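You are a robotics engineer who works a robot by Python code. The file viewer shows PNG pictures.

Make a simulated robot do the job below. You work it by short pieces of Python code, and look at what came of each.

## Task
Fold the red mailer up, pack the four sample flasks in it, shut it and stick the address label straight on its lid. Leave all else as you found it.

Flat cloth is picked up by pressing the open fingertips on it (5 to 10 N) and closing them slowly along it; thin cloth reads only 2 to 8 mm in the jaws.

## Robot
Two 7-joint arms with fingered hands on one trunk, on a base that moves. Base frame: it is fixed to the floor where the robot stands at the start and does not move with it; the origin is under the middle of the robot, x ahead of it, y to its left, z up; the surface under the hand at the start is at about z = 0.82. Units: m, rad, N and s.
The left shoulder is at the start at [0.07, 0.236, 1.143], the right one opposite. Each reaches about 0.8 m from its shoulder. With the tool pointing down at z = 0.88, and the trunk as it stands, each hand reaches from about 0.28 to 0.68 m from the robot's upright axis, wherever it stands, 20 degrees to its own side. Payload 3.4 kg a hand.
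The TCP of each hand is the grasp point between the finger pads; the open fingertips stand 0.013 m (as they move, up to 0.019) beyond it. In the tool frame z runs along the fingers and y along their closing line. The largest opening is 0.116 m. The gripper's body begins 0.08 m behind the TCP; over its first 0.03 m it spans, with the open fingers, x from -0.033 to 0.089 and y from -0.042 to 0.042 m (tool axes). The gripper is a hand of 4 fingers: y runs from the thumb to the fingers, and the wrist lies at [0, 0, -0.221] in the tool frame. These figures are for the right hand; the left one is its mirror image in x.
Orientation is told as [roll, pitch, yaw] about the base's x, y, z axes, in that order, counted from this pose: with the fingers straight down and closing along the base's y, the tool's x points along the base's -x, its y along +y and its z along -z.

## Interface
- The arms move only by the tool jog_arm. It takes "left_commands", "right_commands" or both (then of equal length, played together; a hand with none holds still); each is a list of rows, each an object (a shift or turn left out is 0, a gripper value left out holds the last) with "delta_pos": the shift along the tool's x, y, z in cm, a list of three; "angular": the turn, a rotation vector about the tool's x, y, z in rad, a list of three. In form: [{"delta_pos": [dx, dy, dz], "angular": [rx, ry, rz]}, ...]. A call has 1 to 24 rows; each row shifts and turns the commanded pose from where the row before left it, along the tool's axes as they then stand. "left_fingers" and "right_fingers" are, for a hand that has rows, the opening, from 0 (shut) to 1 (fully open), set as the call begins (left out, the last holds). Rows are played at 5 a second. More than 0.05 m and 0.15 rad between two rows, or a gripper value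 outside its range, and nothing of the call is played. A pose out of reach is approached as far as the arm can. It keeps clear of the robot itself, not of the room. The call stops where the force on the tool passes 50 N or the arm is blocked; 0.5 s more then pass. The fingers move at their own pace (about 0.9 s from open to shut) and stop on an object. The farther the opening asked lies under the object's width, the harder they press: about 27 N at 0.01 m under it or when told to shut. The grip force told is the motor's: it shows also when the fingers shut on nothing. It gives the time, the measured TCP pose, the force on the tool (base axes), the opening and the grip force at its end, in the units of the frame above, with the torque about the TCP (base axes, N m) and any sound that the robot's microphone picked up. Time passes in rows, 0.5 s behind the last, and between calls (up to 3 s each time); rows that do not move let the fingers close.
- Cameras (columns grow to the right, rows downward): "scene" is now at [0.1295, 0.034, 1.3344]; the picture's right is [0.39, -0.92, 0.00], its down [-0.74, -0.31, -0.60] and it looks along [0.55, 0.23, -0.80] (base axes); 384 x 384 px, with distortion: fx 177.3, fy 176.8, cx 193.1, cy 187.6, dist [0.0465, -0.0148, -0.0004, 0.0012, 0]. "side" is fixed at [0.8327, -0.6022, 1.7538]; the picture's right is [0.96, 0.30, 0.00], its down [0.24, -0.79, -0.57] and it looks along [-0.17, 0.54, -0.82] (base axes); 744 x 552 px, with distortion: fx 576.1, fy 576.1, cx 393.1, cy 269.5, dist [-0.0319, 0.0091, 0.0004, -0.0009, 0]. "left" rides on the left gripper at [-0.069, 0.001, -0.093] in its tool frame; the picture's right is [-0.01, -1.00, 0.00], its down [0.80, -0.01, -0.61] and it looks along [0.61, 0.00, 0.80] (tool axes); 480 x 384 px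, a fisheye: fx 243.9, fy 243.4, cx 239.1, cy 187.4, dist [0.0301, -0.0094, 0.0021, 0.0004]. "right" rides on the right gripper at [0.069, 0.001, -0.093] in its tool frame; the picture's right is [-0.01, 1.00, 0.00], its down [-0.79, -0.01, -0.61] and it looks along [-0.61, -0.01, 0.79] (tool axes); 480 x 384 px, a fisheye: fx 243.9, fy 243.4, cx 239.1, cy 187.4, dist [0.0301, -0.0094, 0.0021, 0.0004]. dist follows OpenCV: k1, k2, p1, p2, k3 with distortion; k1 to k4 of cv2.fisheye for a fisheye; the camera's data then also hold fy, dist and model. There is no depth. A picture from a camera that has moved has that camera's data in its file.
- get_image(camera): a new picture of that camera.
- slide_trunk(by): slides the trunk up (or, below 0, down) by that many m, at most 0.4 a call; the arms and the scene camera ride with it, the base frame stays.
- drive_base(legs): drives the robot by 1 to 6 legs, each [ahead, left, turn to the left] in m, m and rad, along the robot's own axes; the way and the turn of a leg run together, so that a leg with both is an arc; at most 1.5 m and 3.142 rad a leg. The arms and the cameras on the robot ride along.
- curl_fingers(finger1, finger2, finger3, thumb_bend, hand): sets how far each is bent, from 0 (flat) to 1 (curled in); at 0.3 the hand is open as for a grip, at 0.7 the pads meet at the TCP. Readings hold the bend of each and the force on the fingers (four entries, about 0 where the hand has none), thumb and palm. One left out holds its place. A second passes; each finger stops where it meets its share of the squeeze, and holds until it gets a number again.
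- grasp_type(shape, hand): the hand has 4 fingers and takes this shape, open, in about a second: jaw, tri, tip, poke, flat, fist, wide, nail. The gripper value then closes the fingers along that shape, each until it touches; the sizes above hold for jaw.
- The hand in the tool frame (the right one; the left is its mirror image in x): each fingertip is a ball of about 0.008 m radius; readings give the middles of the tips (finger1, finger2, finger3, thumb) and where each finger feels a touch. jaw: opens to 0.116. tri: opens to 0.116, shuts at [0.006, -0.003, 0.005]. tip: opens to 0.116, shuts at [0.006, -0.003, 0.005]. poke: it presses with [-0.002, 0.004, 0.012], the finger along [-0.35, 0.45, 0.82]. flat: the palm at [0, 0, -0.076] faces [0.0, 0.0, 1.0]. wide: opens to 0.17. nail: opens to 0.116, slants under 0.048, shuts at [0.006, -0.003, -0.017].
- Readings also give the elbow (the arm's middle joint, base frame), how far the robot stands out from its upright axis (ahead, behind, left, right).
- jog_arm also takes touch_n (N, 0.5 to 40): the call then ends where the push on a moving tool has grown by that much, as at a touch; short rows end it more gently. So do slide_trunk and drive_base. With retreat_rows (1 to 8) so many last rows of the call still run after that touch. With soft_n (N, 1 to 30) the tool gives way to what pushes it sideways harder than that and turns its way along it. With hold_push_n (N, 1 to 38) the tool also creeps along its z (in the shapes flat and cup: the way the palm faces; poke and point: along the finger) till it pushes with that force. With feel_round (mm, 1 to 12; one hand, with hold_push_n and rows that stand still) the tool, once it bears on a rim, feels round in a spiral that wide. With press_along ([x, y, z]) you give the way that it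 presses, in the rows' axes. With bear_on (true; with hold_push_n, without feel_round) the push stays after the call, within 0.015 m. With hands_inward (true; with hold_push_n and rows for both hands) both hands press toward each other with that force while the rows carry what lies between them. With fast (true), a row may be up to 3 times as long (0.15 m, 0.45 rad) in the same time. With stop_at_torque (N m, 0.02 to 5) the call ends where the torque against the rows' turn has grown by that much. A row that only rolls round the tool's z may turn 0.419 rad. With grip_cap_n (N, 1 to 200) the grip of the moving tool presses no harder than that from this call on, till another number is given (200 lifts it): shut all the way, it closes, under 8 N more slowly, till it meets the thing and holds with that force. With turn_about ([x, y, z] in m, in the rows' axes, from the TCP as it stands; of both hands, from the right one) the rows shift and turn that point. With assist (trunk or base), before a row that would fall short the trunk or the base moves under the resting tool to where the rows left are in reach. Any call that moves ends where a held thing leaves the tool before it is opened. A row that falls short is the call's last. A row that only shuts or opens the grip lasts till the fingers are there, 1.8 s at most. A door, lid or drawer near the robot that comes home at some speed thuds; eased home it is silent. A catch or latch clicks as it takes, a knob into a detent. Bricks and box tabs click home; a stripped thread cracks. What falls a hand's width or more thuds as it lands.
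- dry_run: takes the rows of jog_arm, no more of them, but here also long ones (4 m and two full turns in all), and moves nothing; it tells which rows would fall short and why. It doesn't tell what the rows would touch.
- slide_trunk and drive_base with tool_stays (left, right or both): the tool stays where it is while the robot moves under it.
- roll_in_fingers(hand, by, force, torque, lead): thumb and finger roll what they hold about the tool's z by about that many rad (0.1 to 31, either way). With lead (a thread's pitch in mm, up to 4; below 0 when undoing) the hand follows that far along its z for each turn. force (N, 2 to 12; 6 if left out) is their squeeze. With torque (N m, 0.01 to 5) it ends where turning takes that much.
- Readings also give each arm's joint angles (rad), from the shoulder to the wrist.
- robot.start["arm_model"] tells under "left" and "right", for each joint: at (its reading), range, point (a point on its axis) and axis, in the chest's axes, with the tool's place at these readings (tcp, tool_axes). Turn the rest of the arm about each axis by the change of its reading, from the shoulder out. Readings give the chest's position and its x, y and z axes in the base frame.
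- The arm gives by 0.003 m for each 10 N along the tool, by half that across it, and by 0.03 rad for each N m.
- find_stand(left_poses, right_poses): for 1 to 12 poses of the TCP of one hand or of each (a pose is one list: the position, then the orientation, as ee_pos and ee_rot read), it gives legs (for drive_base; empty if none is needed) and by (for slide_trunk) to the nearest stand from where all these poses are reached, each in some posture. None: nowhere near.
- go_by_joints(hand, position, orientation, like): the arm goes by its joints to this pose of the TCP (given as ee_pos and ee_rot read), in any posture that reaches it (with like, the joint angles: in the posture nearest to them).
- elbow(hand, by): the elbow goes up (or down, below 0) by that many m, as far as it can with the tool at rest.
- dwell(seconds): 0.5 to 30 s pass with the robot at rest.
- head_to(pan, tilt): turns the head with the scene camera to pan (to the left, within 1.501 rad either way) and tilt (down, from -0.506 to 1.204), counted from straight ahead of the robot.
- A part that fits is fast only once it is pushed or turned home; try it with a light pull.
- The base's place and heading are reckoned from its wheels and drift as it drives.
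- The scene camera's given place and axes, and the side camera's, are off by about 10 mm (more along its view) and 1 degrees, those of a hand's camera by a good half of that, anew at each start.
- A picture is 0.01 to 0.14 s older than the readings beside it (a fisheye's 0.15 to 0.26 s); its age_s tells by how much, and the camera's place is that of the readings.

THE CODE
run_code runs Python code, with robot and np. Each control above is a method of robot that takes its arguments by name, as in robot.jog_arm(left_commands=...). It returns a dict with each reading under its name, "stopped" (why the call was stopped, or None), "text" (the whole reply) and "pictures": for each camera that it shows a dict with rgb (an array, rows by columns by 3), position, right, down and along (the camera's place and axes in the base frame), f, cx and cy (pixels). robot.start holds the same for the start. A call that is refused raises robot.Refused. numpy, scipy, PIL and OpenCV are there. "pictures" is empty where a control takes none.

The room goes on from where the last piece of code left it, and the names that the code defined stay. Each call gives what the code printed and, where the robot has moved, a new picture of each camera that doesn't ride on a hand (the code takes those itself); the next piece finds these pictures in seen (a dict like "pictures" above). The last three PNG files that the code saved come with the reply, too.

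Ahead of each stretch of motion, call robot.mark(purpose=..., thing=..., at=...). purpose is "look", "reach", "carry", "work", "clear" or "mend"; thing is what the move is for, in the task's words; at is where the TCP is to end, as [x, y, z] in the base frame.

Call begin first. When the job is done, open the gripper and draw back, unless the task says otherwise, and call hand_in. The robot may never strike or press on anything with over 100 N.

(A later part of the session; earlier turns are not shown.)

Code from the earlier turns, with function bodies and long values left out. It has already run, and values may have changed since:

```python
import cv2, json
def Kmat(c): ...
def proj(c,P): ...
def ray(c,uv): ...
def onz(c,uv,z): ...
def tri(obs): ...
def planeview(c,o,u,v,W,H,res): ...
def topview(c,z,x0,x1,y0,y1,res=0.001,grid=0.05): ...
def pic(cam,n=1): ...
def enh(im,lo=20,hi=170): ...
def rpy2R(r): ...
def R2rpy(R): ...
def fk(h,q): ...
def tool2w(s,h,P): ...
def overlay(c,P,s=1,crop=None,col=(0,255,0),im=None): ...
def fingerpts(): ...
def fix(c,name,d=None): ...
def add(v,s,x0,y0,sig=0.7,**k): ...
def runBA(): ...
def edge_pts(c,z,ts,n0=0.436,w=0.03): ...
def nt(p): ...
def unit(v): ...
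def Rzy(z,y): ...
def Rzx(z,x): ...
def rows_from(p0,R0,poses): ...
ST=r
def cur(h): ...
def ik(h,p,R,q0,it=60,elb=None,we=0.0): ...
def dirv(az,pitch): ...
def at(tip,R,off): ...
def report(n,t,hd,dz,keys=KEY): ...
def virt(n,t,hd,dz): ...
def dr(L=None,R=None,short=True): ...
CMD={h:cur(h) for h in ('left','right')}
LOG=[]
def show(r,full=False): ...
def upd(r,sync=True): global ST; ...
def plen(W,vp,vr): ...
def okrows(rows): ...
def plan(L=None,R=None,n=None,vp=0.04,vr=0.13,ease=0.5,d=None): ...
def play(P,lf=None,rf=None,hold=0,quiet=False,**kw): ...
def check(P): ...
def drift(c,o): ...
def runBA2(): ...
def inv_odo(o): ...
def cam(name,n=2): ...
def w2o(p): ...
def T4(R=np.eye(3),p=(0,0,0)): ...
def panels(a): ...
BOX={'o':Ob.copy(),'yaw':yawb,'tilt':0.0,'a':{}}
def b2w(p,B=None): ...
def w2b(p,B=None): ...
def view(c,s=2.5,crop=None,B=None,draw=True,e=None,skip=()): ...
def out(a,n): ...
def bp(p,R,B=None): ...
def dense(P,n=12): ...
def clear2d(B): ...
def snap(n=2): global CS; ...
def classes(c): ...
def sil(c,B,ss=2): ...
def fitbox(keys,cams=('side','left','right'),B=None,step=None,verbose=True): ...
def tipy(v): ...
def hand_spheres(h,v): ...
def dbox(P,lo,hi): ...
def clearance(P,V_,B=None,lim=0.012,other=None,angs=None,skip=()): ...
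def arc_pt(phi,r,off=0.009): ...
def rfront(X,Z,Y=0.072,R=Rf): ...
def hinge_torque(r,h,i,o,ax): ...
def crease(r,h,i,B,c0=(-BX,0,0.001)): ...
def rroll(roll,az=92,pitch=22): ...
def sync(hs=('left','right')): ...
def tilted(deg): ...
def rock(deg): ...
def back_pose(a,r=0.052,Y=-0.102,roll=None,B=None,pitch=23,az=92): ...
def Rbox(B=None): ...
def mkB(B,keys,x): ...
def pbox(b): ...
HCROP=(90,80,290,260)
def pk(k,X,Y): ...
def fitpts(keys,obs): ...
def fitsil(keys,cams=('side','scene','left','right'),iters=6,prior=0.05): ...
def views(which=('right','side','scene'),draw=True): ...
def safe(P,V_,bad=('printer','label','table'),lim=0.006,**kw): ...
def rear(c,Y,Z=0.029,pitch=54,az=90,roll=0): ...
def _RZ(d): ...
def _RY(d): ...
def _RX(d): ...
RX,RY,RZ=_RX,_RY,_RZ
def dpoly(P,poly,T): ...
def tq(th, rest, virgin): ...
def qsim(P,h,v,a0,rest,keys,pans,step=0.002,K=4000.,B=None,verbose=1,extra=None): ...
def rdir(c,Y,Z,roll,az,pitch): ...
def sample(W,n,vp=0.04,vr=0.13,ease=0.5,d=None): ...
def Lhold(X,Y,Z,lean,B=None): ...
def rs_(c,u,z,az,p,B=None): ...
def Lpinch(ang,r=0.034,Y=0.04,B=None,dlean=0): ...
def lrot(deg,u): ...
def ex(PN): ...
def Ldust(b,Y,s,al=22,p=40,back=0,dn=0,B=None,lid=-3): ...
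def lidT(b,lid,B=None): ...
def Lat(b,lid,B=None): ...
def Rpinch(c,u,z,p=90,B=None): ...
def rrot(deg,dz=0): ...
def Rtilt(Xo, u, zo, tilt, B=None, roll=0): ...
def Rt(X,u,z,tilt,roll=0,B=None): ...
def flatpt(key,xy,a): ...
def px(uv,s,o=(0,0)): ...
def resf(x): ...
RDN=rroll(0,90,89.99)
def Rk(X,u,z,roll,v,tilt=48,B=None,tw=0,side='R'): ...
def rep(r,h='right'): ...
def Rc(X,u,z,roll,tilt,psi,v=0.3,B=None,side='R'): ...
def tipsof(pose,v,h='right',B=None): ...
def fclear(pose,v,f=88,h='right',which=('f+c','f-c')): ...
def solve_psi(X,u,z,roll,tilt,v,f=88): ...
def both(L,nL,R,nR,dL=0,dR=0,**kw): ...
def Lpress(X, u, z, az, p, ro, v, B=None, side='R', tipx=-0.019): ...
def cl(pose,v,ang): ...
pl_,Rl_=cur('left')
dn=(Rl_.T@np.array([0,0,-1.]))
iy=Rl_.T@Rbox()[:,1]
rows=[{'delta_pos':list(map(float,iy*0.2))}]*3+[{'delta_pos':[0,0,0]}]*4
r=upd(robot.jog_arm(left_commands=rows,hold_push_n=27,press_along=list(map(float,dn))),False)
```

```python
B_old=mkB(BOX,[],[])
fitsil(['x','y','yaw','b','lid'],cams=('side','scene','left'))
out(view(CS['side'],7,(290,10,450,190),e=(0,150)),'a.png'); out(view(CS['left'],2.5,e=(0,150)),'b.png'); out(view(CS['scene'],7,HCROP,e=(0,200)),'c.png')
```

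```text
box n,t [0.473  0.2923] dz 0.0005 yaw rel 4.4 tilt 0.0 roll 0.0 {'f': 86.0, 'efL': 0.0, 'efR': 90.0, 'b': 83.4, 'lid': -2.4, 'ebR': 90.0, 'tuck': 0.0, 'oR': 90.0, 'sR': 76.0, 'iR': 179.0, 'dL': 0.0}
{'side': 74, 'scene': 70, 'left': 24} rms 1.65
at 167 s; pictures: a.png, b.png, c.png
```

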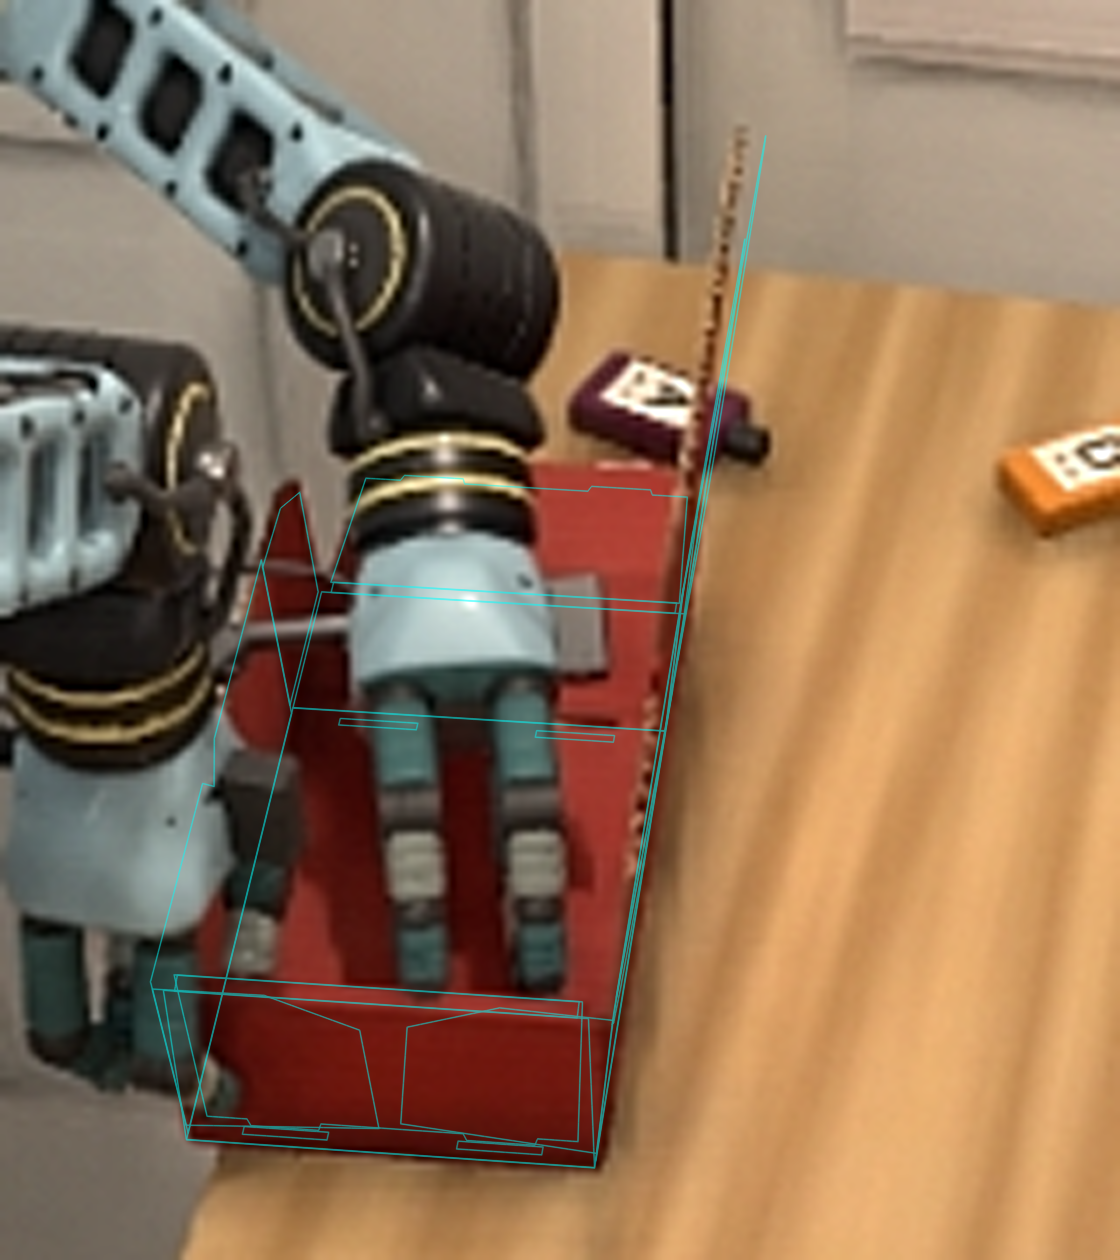

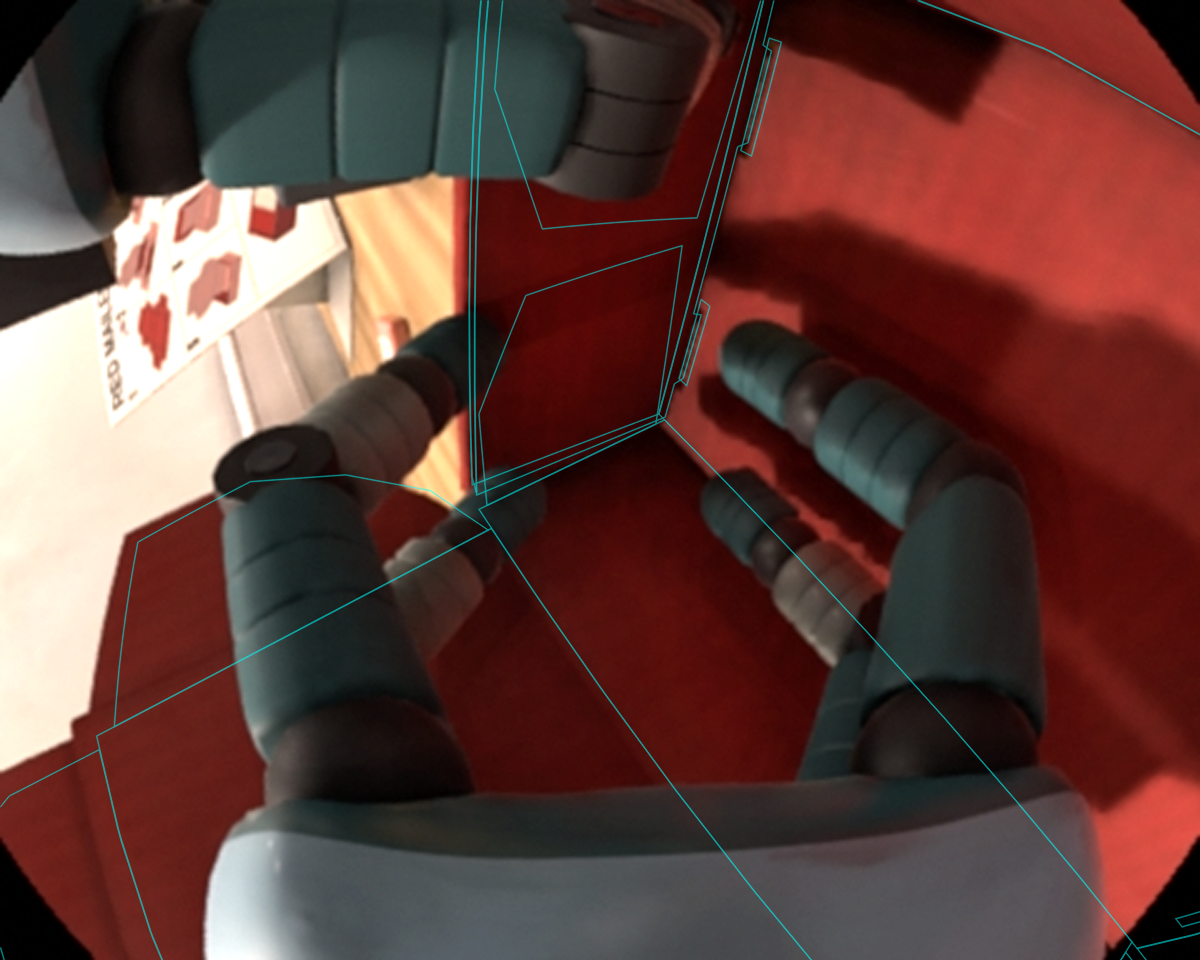

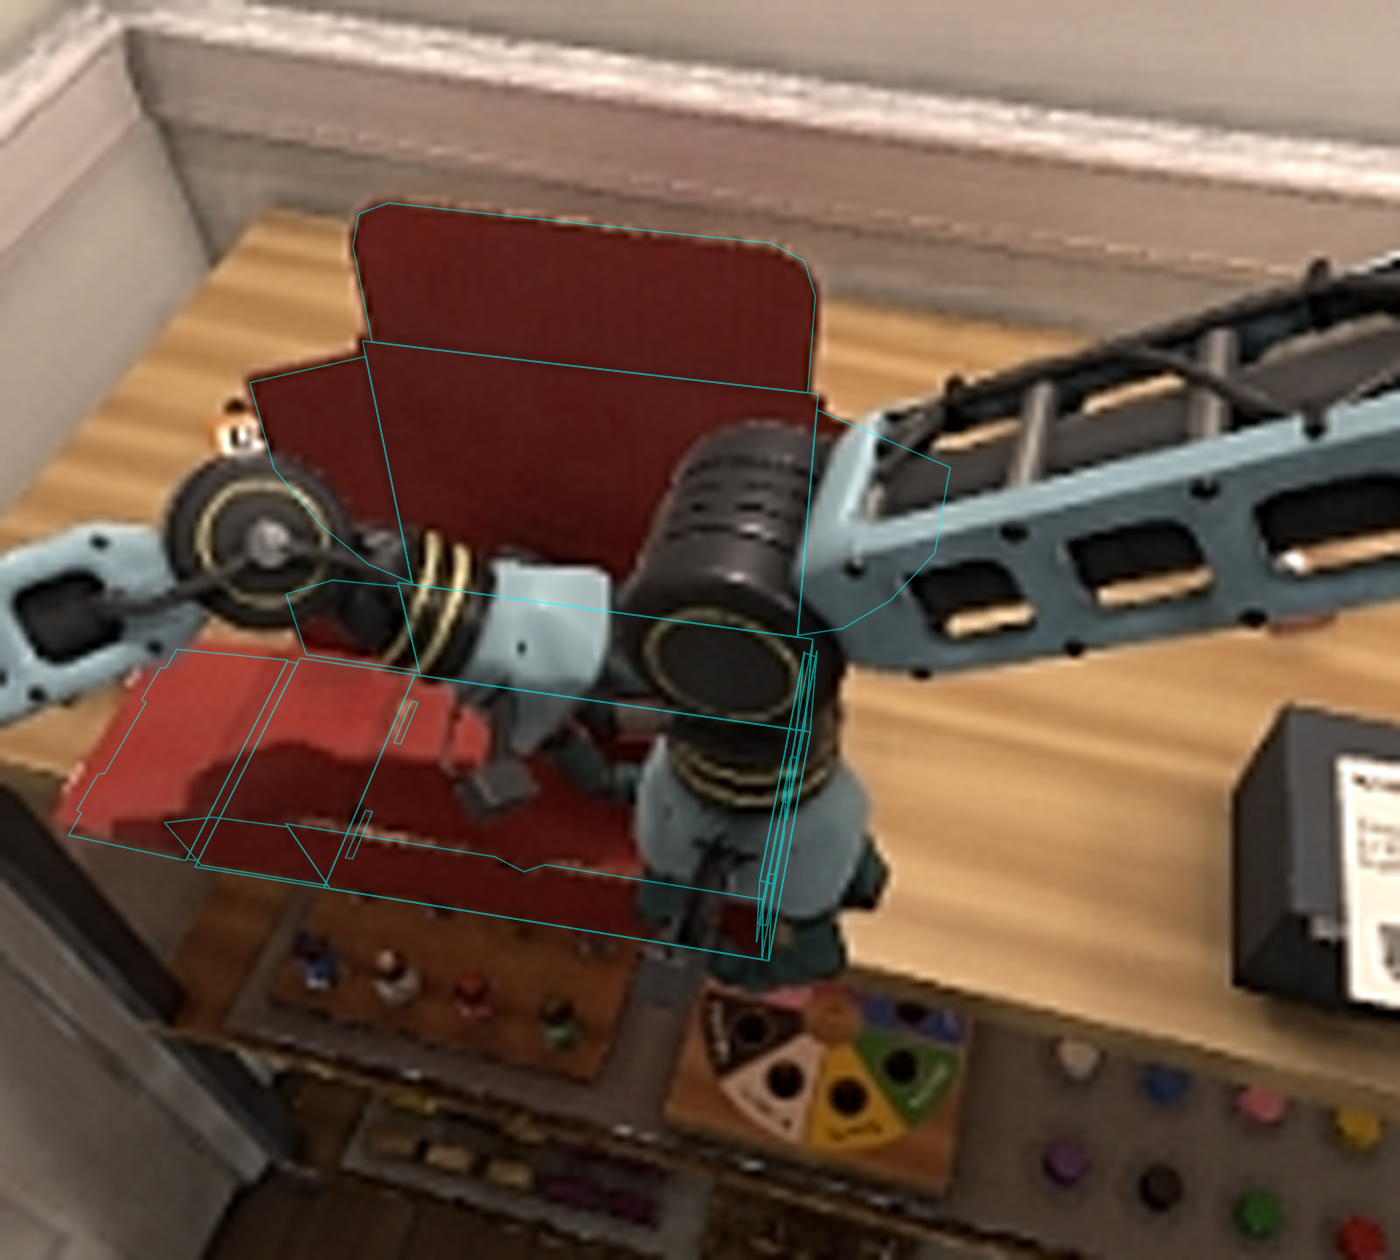

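```python
BOX.update(B_old)
pr_,Rr_=CMD['right']
tg=(pr_+0.0015*Rbox()[:,1]-[0,0,0.002],Rr_)
robot.mark(purpose='work',thing='red mailer (press the inner wall out)',at=list(map(float,tg[0])))
P=plan(R=[tg],n=2,ease=0)
r=play(P,rf=0.0,hold=2,grip_cap_n=200); rep(r,'left'); rep(r)
snap(3); out(view(CS['left'],10,(260,0,350,180),e=(0,130),draw=False).transpose(1,0,2)[::-1].copy(),'a.png'); out(view(CS['right'],6,(170,110,330,350),e=(0,120),draw=False),'c.png')
```

```text
t: 168.5
left_ee_pos: [0.4764, 0.2822, 0.8681]
left_ee_rot: [0.967, -0.007, -2.736]
left_wrist_force: [-1.4, 2.1, 28.9]
left_mean force: [-0.49, 2.74, 28.77]
left_finger_gap: 0.0369
left_grasp_force: 0.0
left_finger forces: [40.1, 0.0, 0.1, 0.1, 0.0, 0.0]
left_touch: [[-0.0153, 0.0322, 0.0117], -, -, -]
left_joint angles: [0.515, 1.03, -0.813, 1.958, -1.421, 0.784, 2.304]
left_elbow: [0.1424, 0.6066, 1.0145]
right_ee_pos: [0.3873, 0.2345, 0.853]
right_ee_rot: [-0.013, -0.009, 0.02]
right_wrist_force: [2.1, -4.2, 5.1]
right_mean force: [2.08, -4.03, 4.8]
right_finger_gap: 0.0056
right_grasp_force: 27.5
right_finger forces: [0.3, 20.0, 24.7, 0.1, 0.0, 0.0]
right_touch: [[0.01, 0.0358, -0.034], [-0.0186, 0.0046, 0.0017], [-0.0183, -0.0062, 0.0017], -]
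right_joint angles: [1.925, -0.052, -2.089, 1.693, 1.902, -1.037, 0.091]
right_elbow: [0.3871, -0.0269, 1.2229]
right joints allow a turn about the tool's z of: [2.793, -3.142]
right off plan mm [ 0.1 -3.7  1.2] deg 0.9
left tips [[12.6, -99.3, 68.1], [49.1, -89.0, 64.0], [44.1, -59.2, 22.8], [7.5, -66.8, 24.0]] F [ 0.1  2.8 28.8] [0.55, 0.58, 0.58, 0.58]
right tips [[-87.7, -94.4, 27.4], [-49.7, -96.5, 29.3], [-53.7, -115.8, 29.1], [-89.4, -103.6, 28.0]] F [ 1.2 -4.4  4.8] [0.72, 0.7, 0.69, 0.74]
at 169 s; pictures: scene, side, a.png, c.png
```

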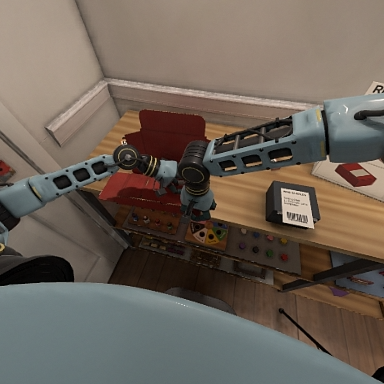

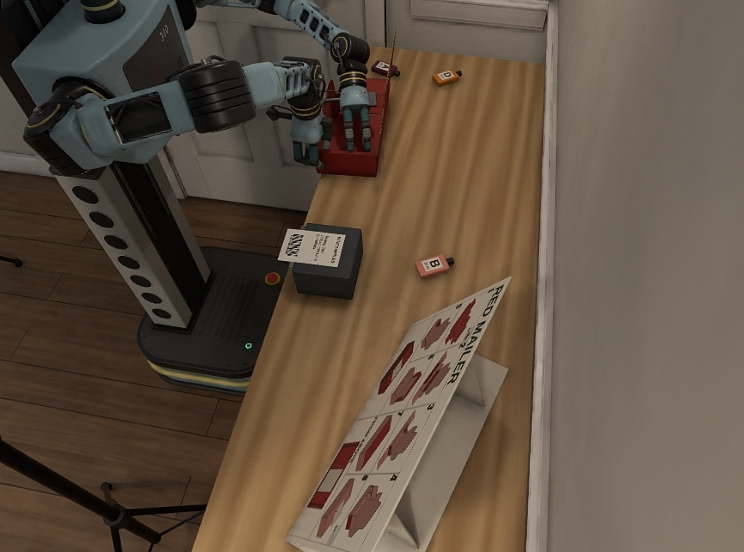

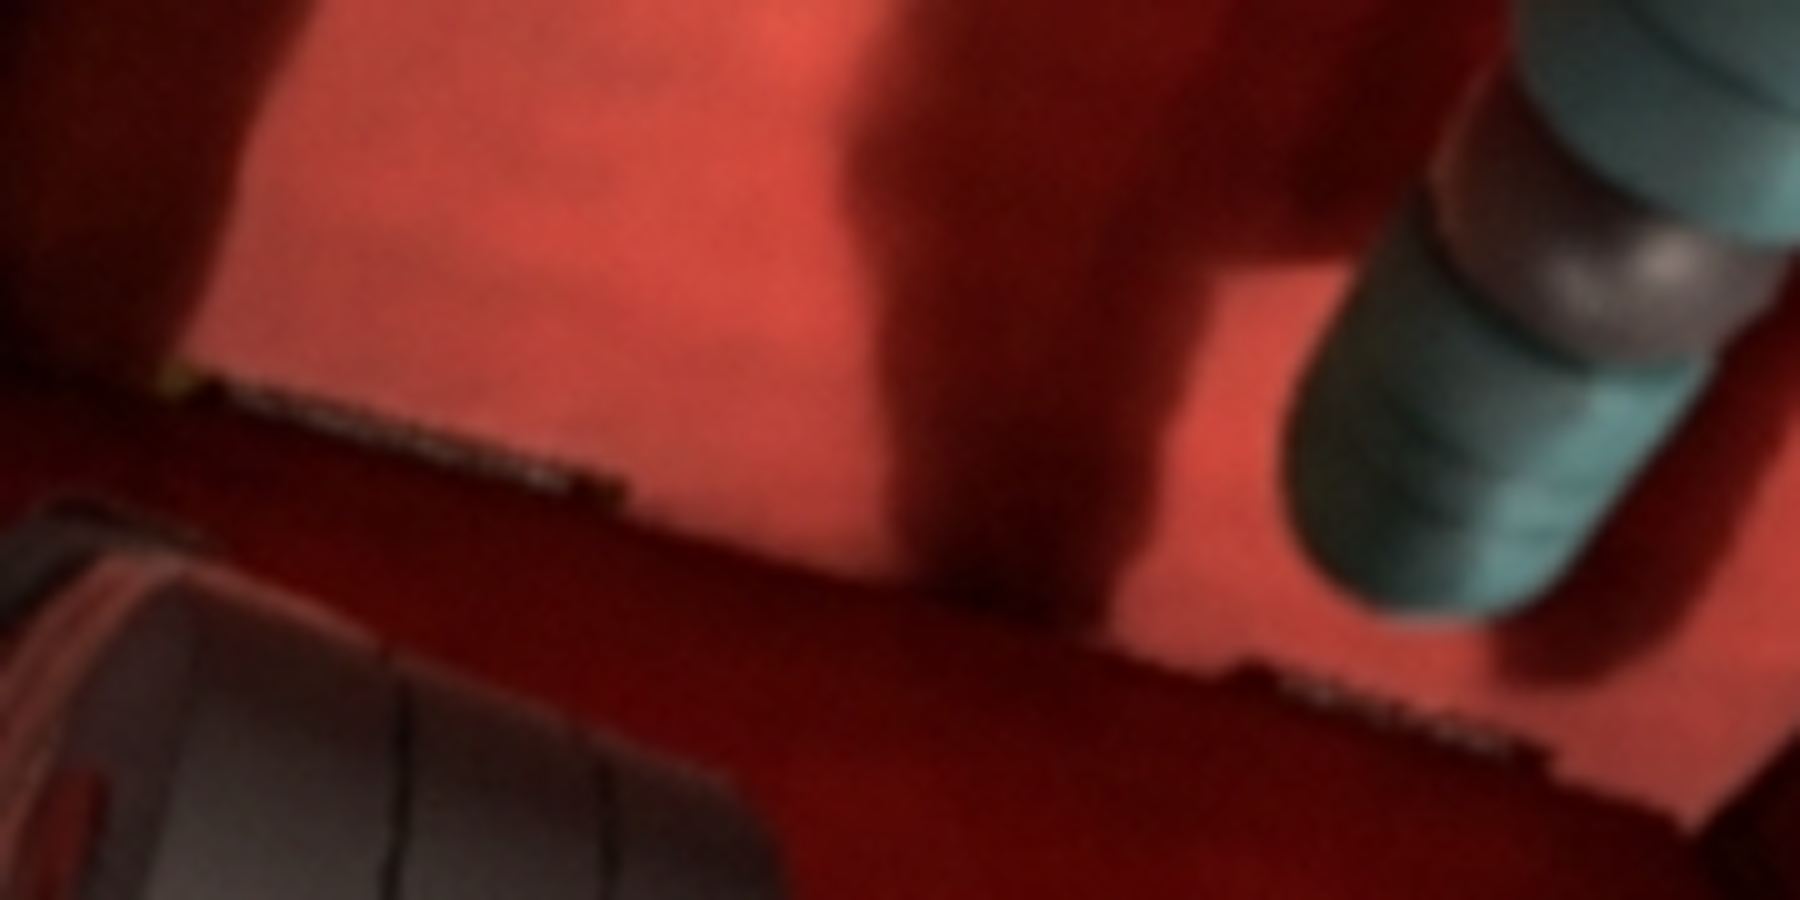

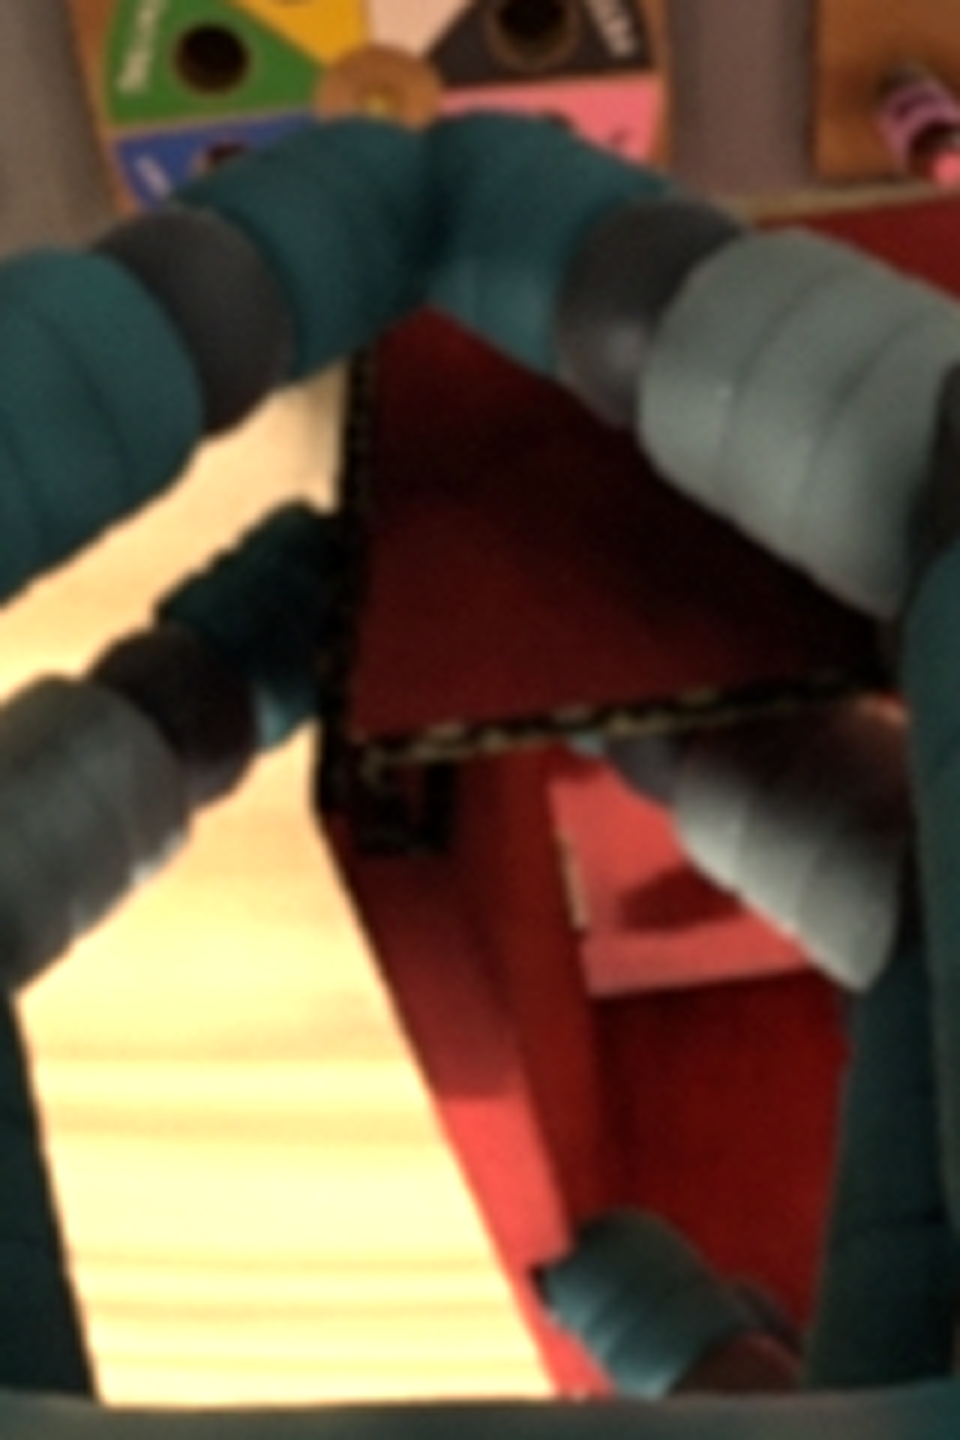

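```python
pr_,Rr_=CMD['right']
tg=(pr_-0.003*Rbox()[:,1]+[0,0,0.003],Rr_)
robot.mark(purpose='work',thing='red mailer (check that the right wall holds)',at=list(map(float,tg[0])))
P=plan(R=[tg],n=2,ease=0)
r=play(P,rf=0.17); rep(r,'left'); rep(r)
snap(3); out(view(CS['left'],10,(260,0,350,180),e=(0,130),draw=False).transpose(1,0,2)[::-1].copy(),'a.png'); out(view(CS['right'],6,(170,110,330,350),e=(0,120),draw=False),'c.png')
```

```text
t: 170.3
left_ee_pos: [0.4763, 0.2822, 0.868]
left_ee_rot: [0.965, -0.009, -2.734]
left_wrist_force: [-0.5, 1.6, 29.1]
left_finger_gap: 0.0369
left_grasp_force: 0.1
left_finger forces: [37.1, 0.0, 0.0, 0.0, 0.0, 0.0]
left_touch: [[-0.015, 0.033, 0.0116], -, -, -]
left_joint angles: [0.517, 1.03, -0.813, 1.96, -1.424, 0.784, 2.309]
left_elbow: [0.1424, 0.6066, 1.0145]
right_ee_pos: [0.3873, 0.2344, 0.8552]
right_ee_rot: [-0.008, -0.006, 0.022]
right_wrist_force: [-0.9, -1.0, 1.2]
right_finger_gap: 0.0194
right_grasp_force: 0.2
right_finger forces: [1.4, 0.1, 0.1, 0.0, 0.0, 0.0]
right_touch: [[0.0115, 0.0424, -0.0326], -, -, -]
right_joint angles: [1.925, -0.04, -2.087, 1.702, 1.901, -1.035, 0.086]
right_elbow: [0.3886, -0.033, 1.223]
right joints allow a turn about the tool's z of: [2.967, -3.142]
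right off plan mm [-0.5 -0.9  0.4] deg 0.6
left tips [[12.6, -99.4, 68.0], [49.0, -89.0, 63.8], [43.9, -59.1, 22.7], [7.3, -66.8, 24.0]] F [-0.1  1.7 29.1] [0.55, 0.58, 0.58, 0.58]
right tips [[-85.0, -79.1, 28.3], [-47.1, -87.3, 28.5], [-54.5, -124.2, 28.8], [-91.5, -115.9, 27.8]] F [-1.1 -0.8  1.2] [0.63, 0.63, 0.63, 0.64]
at 170 s; pictures: scene, side, a.png, c.png
```

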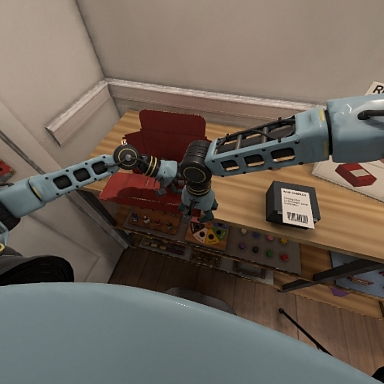

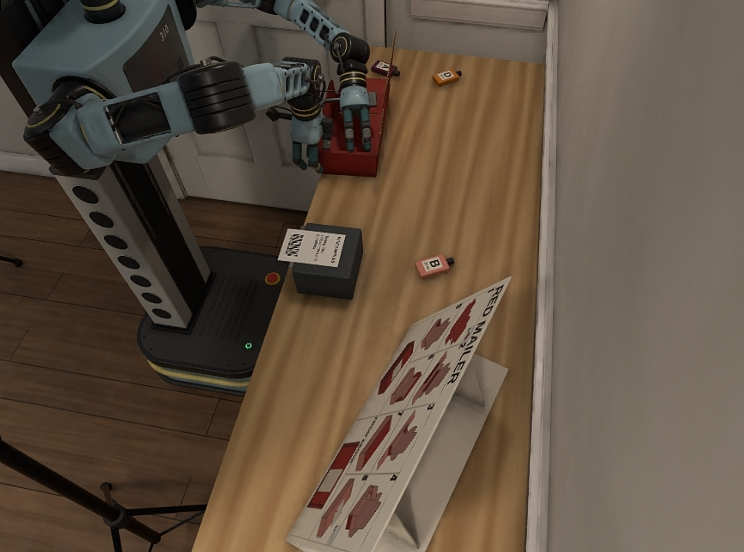

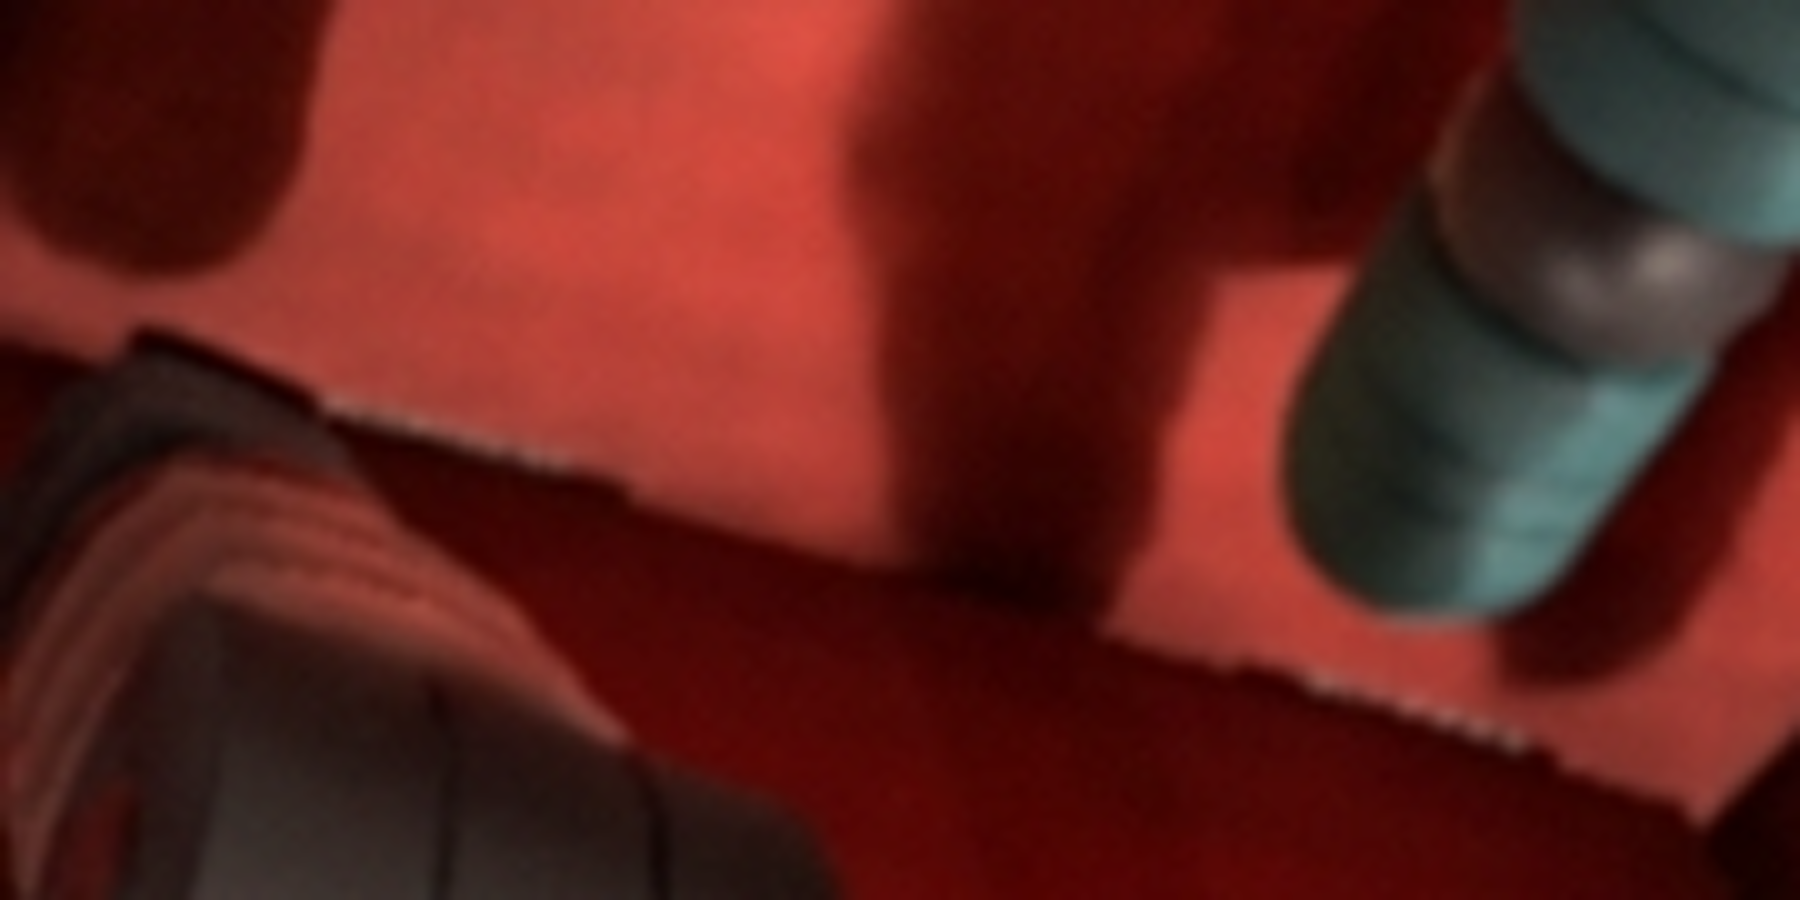

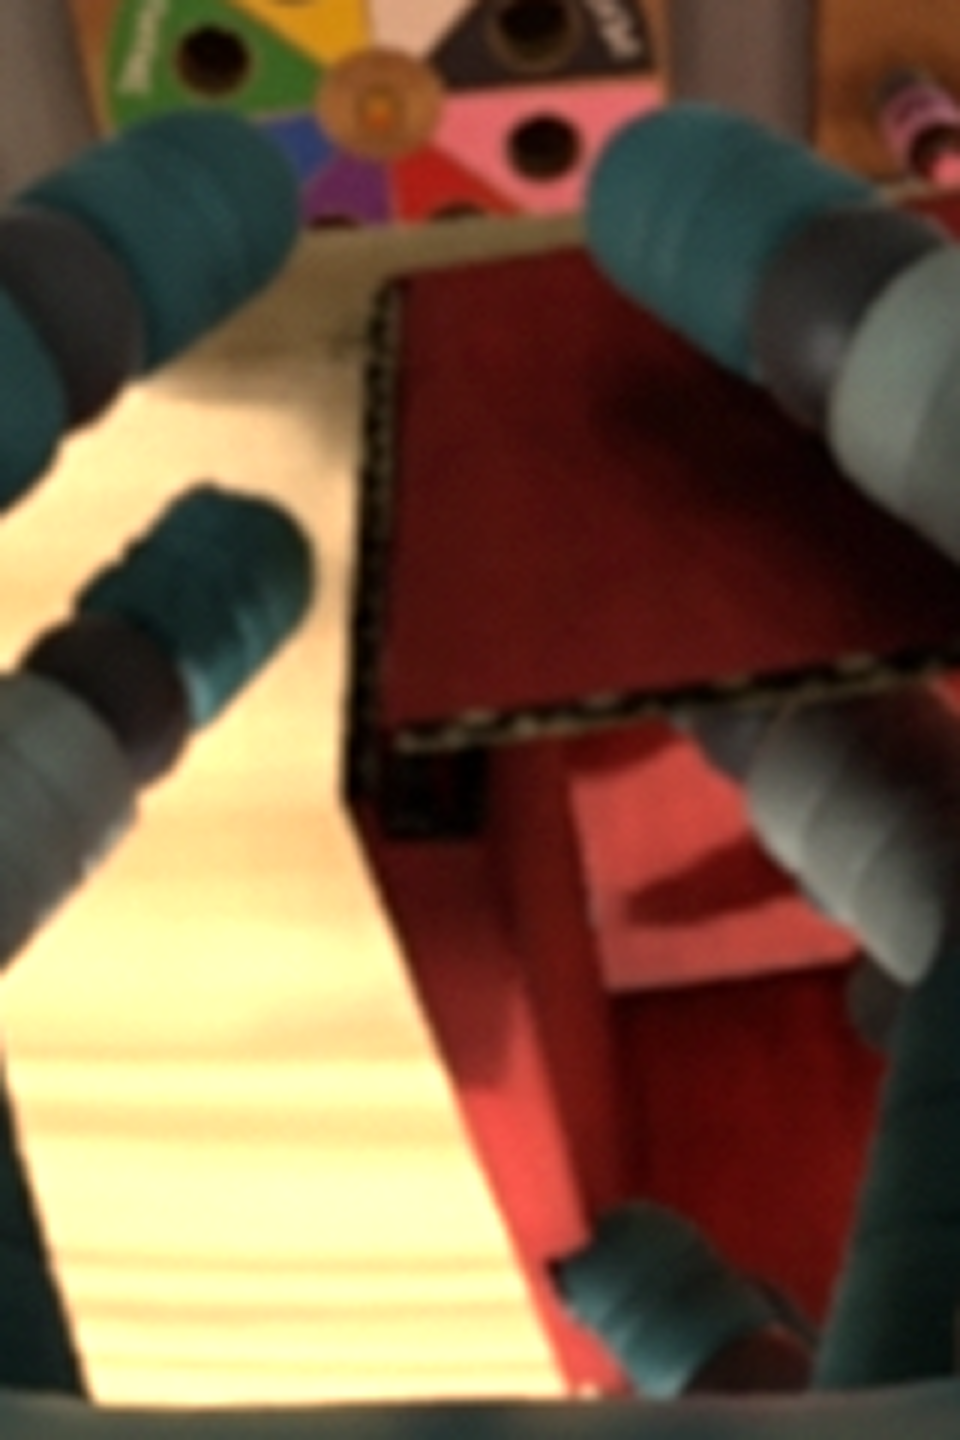

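```python
print('f1 touch',w2b(tool2w(ST,'right',np.array([ST['right_touch'][0]]))).round(4), 'left touch',w2b(tool2w(ST,'left',np.array([ST['left_touch'][0]]))).round(4))
BOX['o']=BOX['o']-0.0022*Rbox()[:,1]
BOX['a'].update(sR=85,iR=180,oR=90,f=88,b=84)
def Rh(X,u,z,roll,v,psi=0,tilt=0,B=None,side='R'):
    R=RZ(psi)@RX(roll)@RY(-tilt)@RDN; p,R=at([X,-u,z],R,[-0.019,tipy(v),0.005])
    if side=='L':
        M=np.diag([1,-1,1.]); p=M@p; R=M@R@np.diag([-1,1,1.])
    return bp(p,R,B)
print('now',tipsof(CMD['right'],0.17),fclear(CMD['right'],0.17,88))
for ro,v,z in((35,0.17,0.034),(35,0.085,0.034),(35,0.085,0.028),(35,0.085,0.022),(38,0.095,0.026),(30,0.07,0.02)):
    pose=Rh(-0.0425,0.0915,z,ro,v); c,rr,nm=hand_spheres('right',v); W=w2b(pose[0]+c@pose[1].T); PN=panels(BOX['a'])
    d=np.minimum(dpoly(W,*PN['iR']),dpoly(W,*PN['sR']))-rr; m=[i for i,n in enumerate(nm) if n.startswith('f+o')]
    print(ro,v,z,tipsof(pose,v),'f',round(fclear(pose,v,88)*1000,1),(d[m]*1000).round(1),'low',round((W[:,2]-rr).min()*1000))
out(view(CS['right'],2.5,e=(0,150),draw=False),'a.png')
```

```text
f1 touch [[-0.0731 -0.0575  0.0656]] left touch [[ 0.0181 -0.1048  0.0669]]
now [[-84, -77, 28], [-47, -85, 28], [-54, -120, 28], [-91, -113, 28]] -0.0014968025286421494
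35 0.17 0.034 [[-81, -91, 34], [-43, -92, 34], [-43, -121, 14], [-81, -121, 14]] f 1.6 [35.7 25.1 16.1  8.8  7.5  1.7  0.3  0.3  0.3  0.3] low 6
35 0.085 0.034 [[-81, -91, 34], [-42, -92, 34], [-42, -113, 19], [-81, -113, 19]] f 1.5 [36.4 26.2 17.6 10.6 10.   3.9  2.   1.4  0.9  0.3] low 11
35 0.085 0.028 [[-81, -91, 28], [-42, -92, 28], [-42, -113, 13], [-81, -113, 13]] f 0.8 [31.  20.5 11.6  4.8  6.1  2.6  2.   1.4  0.9  0.3] low 5
35 0.085 0.022 [[-81, -91, 22], [-42, -92, 22], [-42, -113, 7], [-81, -113, 7]] f 0.9 [25.8 14.8  5.7 -0.9  3.6  2.6  2.   1.4  0.9  0.3] low -1
38 0.095 0.026 [[-81, -91, 26], [-42, -92, 26], [-42, -113, 9], [-80, -113, 9]] f 0.9 [29.6 18.5  8.9  1.7  2.7  0.3  0.3  0.3  0.3  0.3] low 1
30 0.07 0.02 [[-81, -91, 20], [-43, -92, 20], [-42, -112, 8], [-81, -112, 8]] f 0.3 [23.6 13.4  4.6  0.9  7.8  6.3  4.8  3.3  1.8  0.3] low 0
at 170 s; pictures: a.png
```

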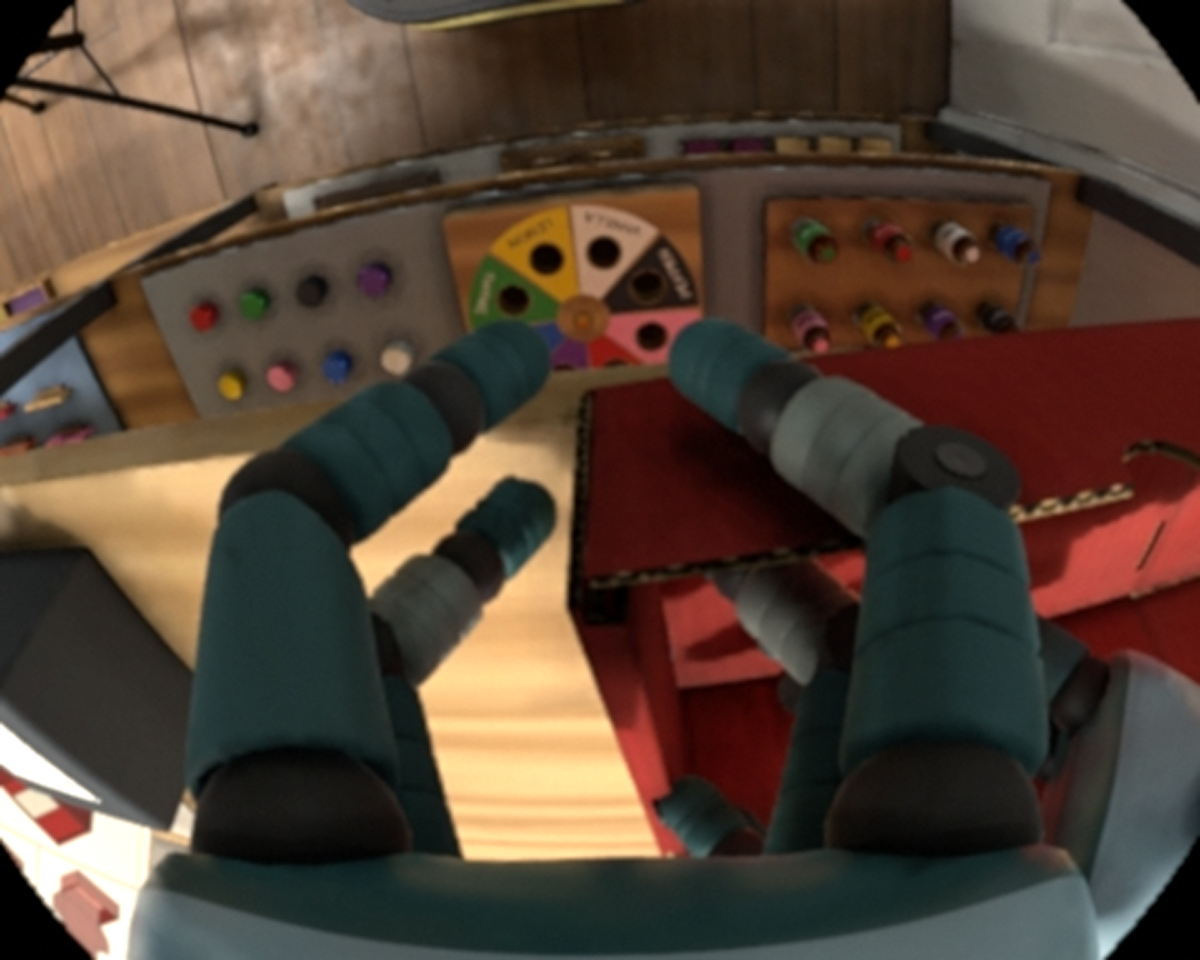

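```python
c=cam('right',10); crop=(215,220,270,265); s=20
a=np.array(c['rgb']).astype(float)[crop[1]:crop[3],crop[0]:crop[2]]
a=(np.clip(a/70,0,1)**0.6*255).astype(np.uint8); a=cv2.resize(a,None,fx=s,fy=s,interpolation=cv2.INTER_CUBIC)
def ln(img,c,Pb,crop,s,col=(0,255,255)):
    uv=(proj(c,b2w(np.array(Pb)))-crop[:2]+0.5)*s-0.5; cv2.polylines(img,[(uv*16).astype(np.int32)],False,col,1,cv2.LINE_AA,4)
b=a.copy()
for X in(-0.069,-0.0625,-0.058): ln(b,c,[[X,y,0.0667] for y in np.linspace(-0.112,-0.09,8)],crop,s)
out(a,'a.png'); out(b,'b.png')
print(w2b(c['position']))
```

```text
[-0.13886554 -0.08690791  0.12464994]
at 170 s; pictures: a.png, b.png
```

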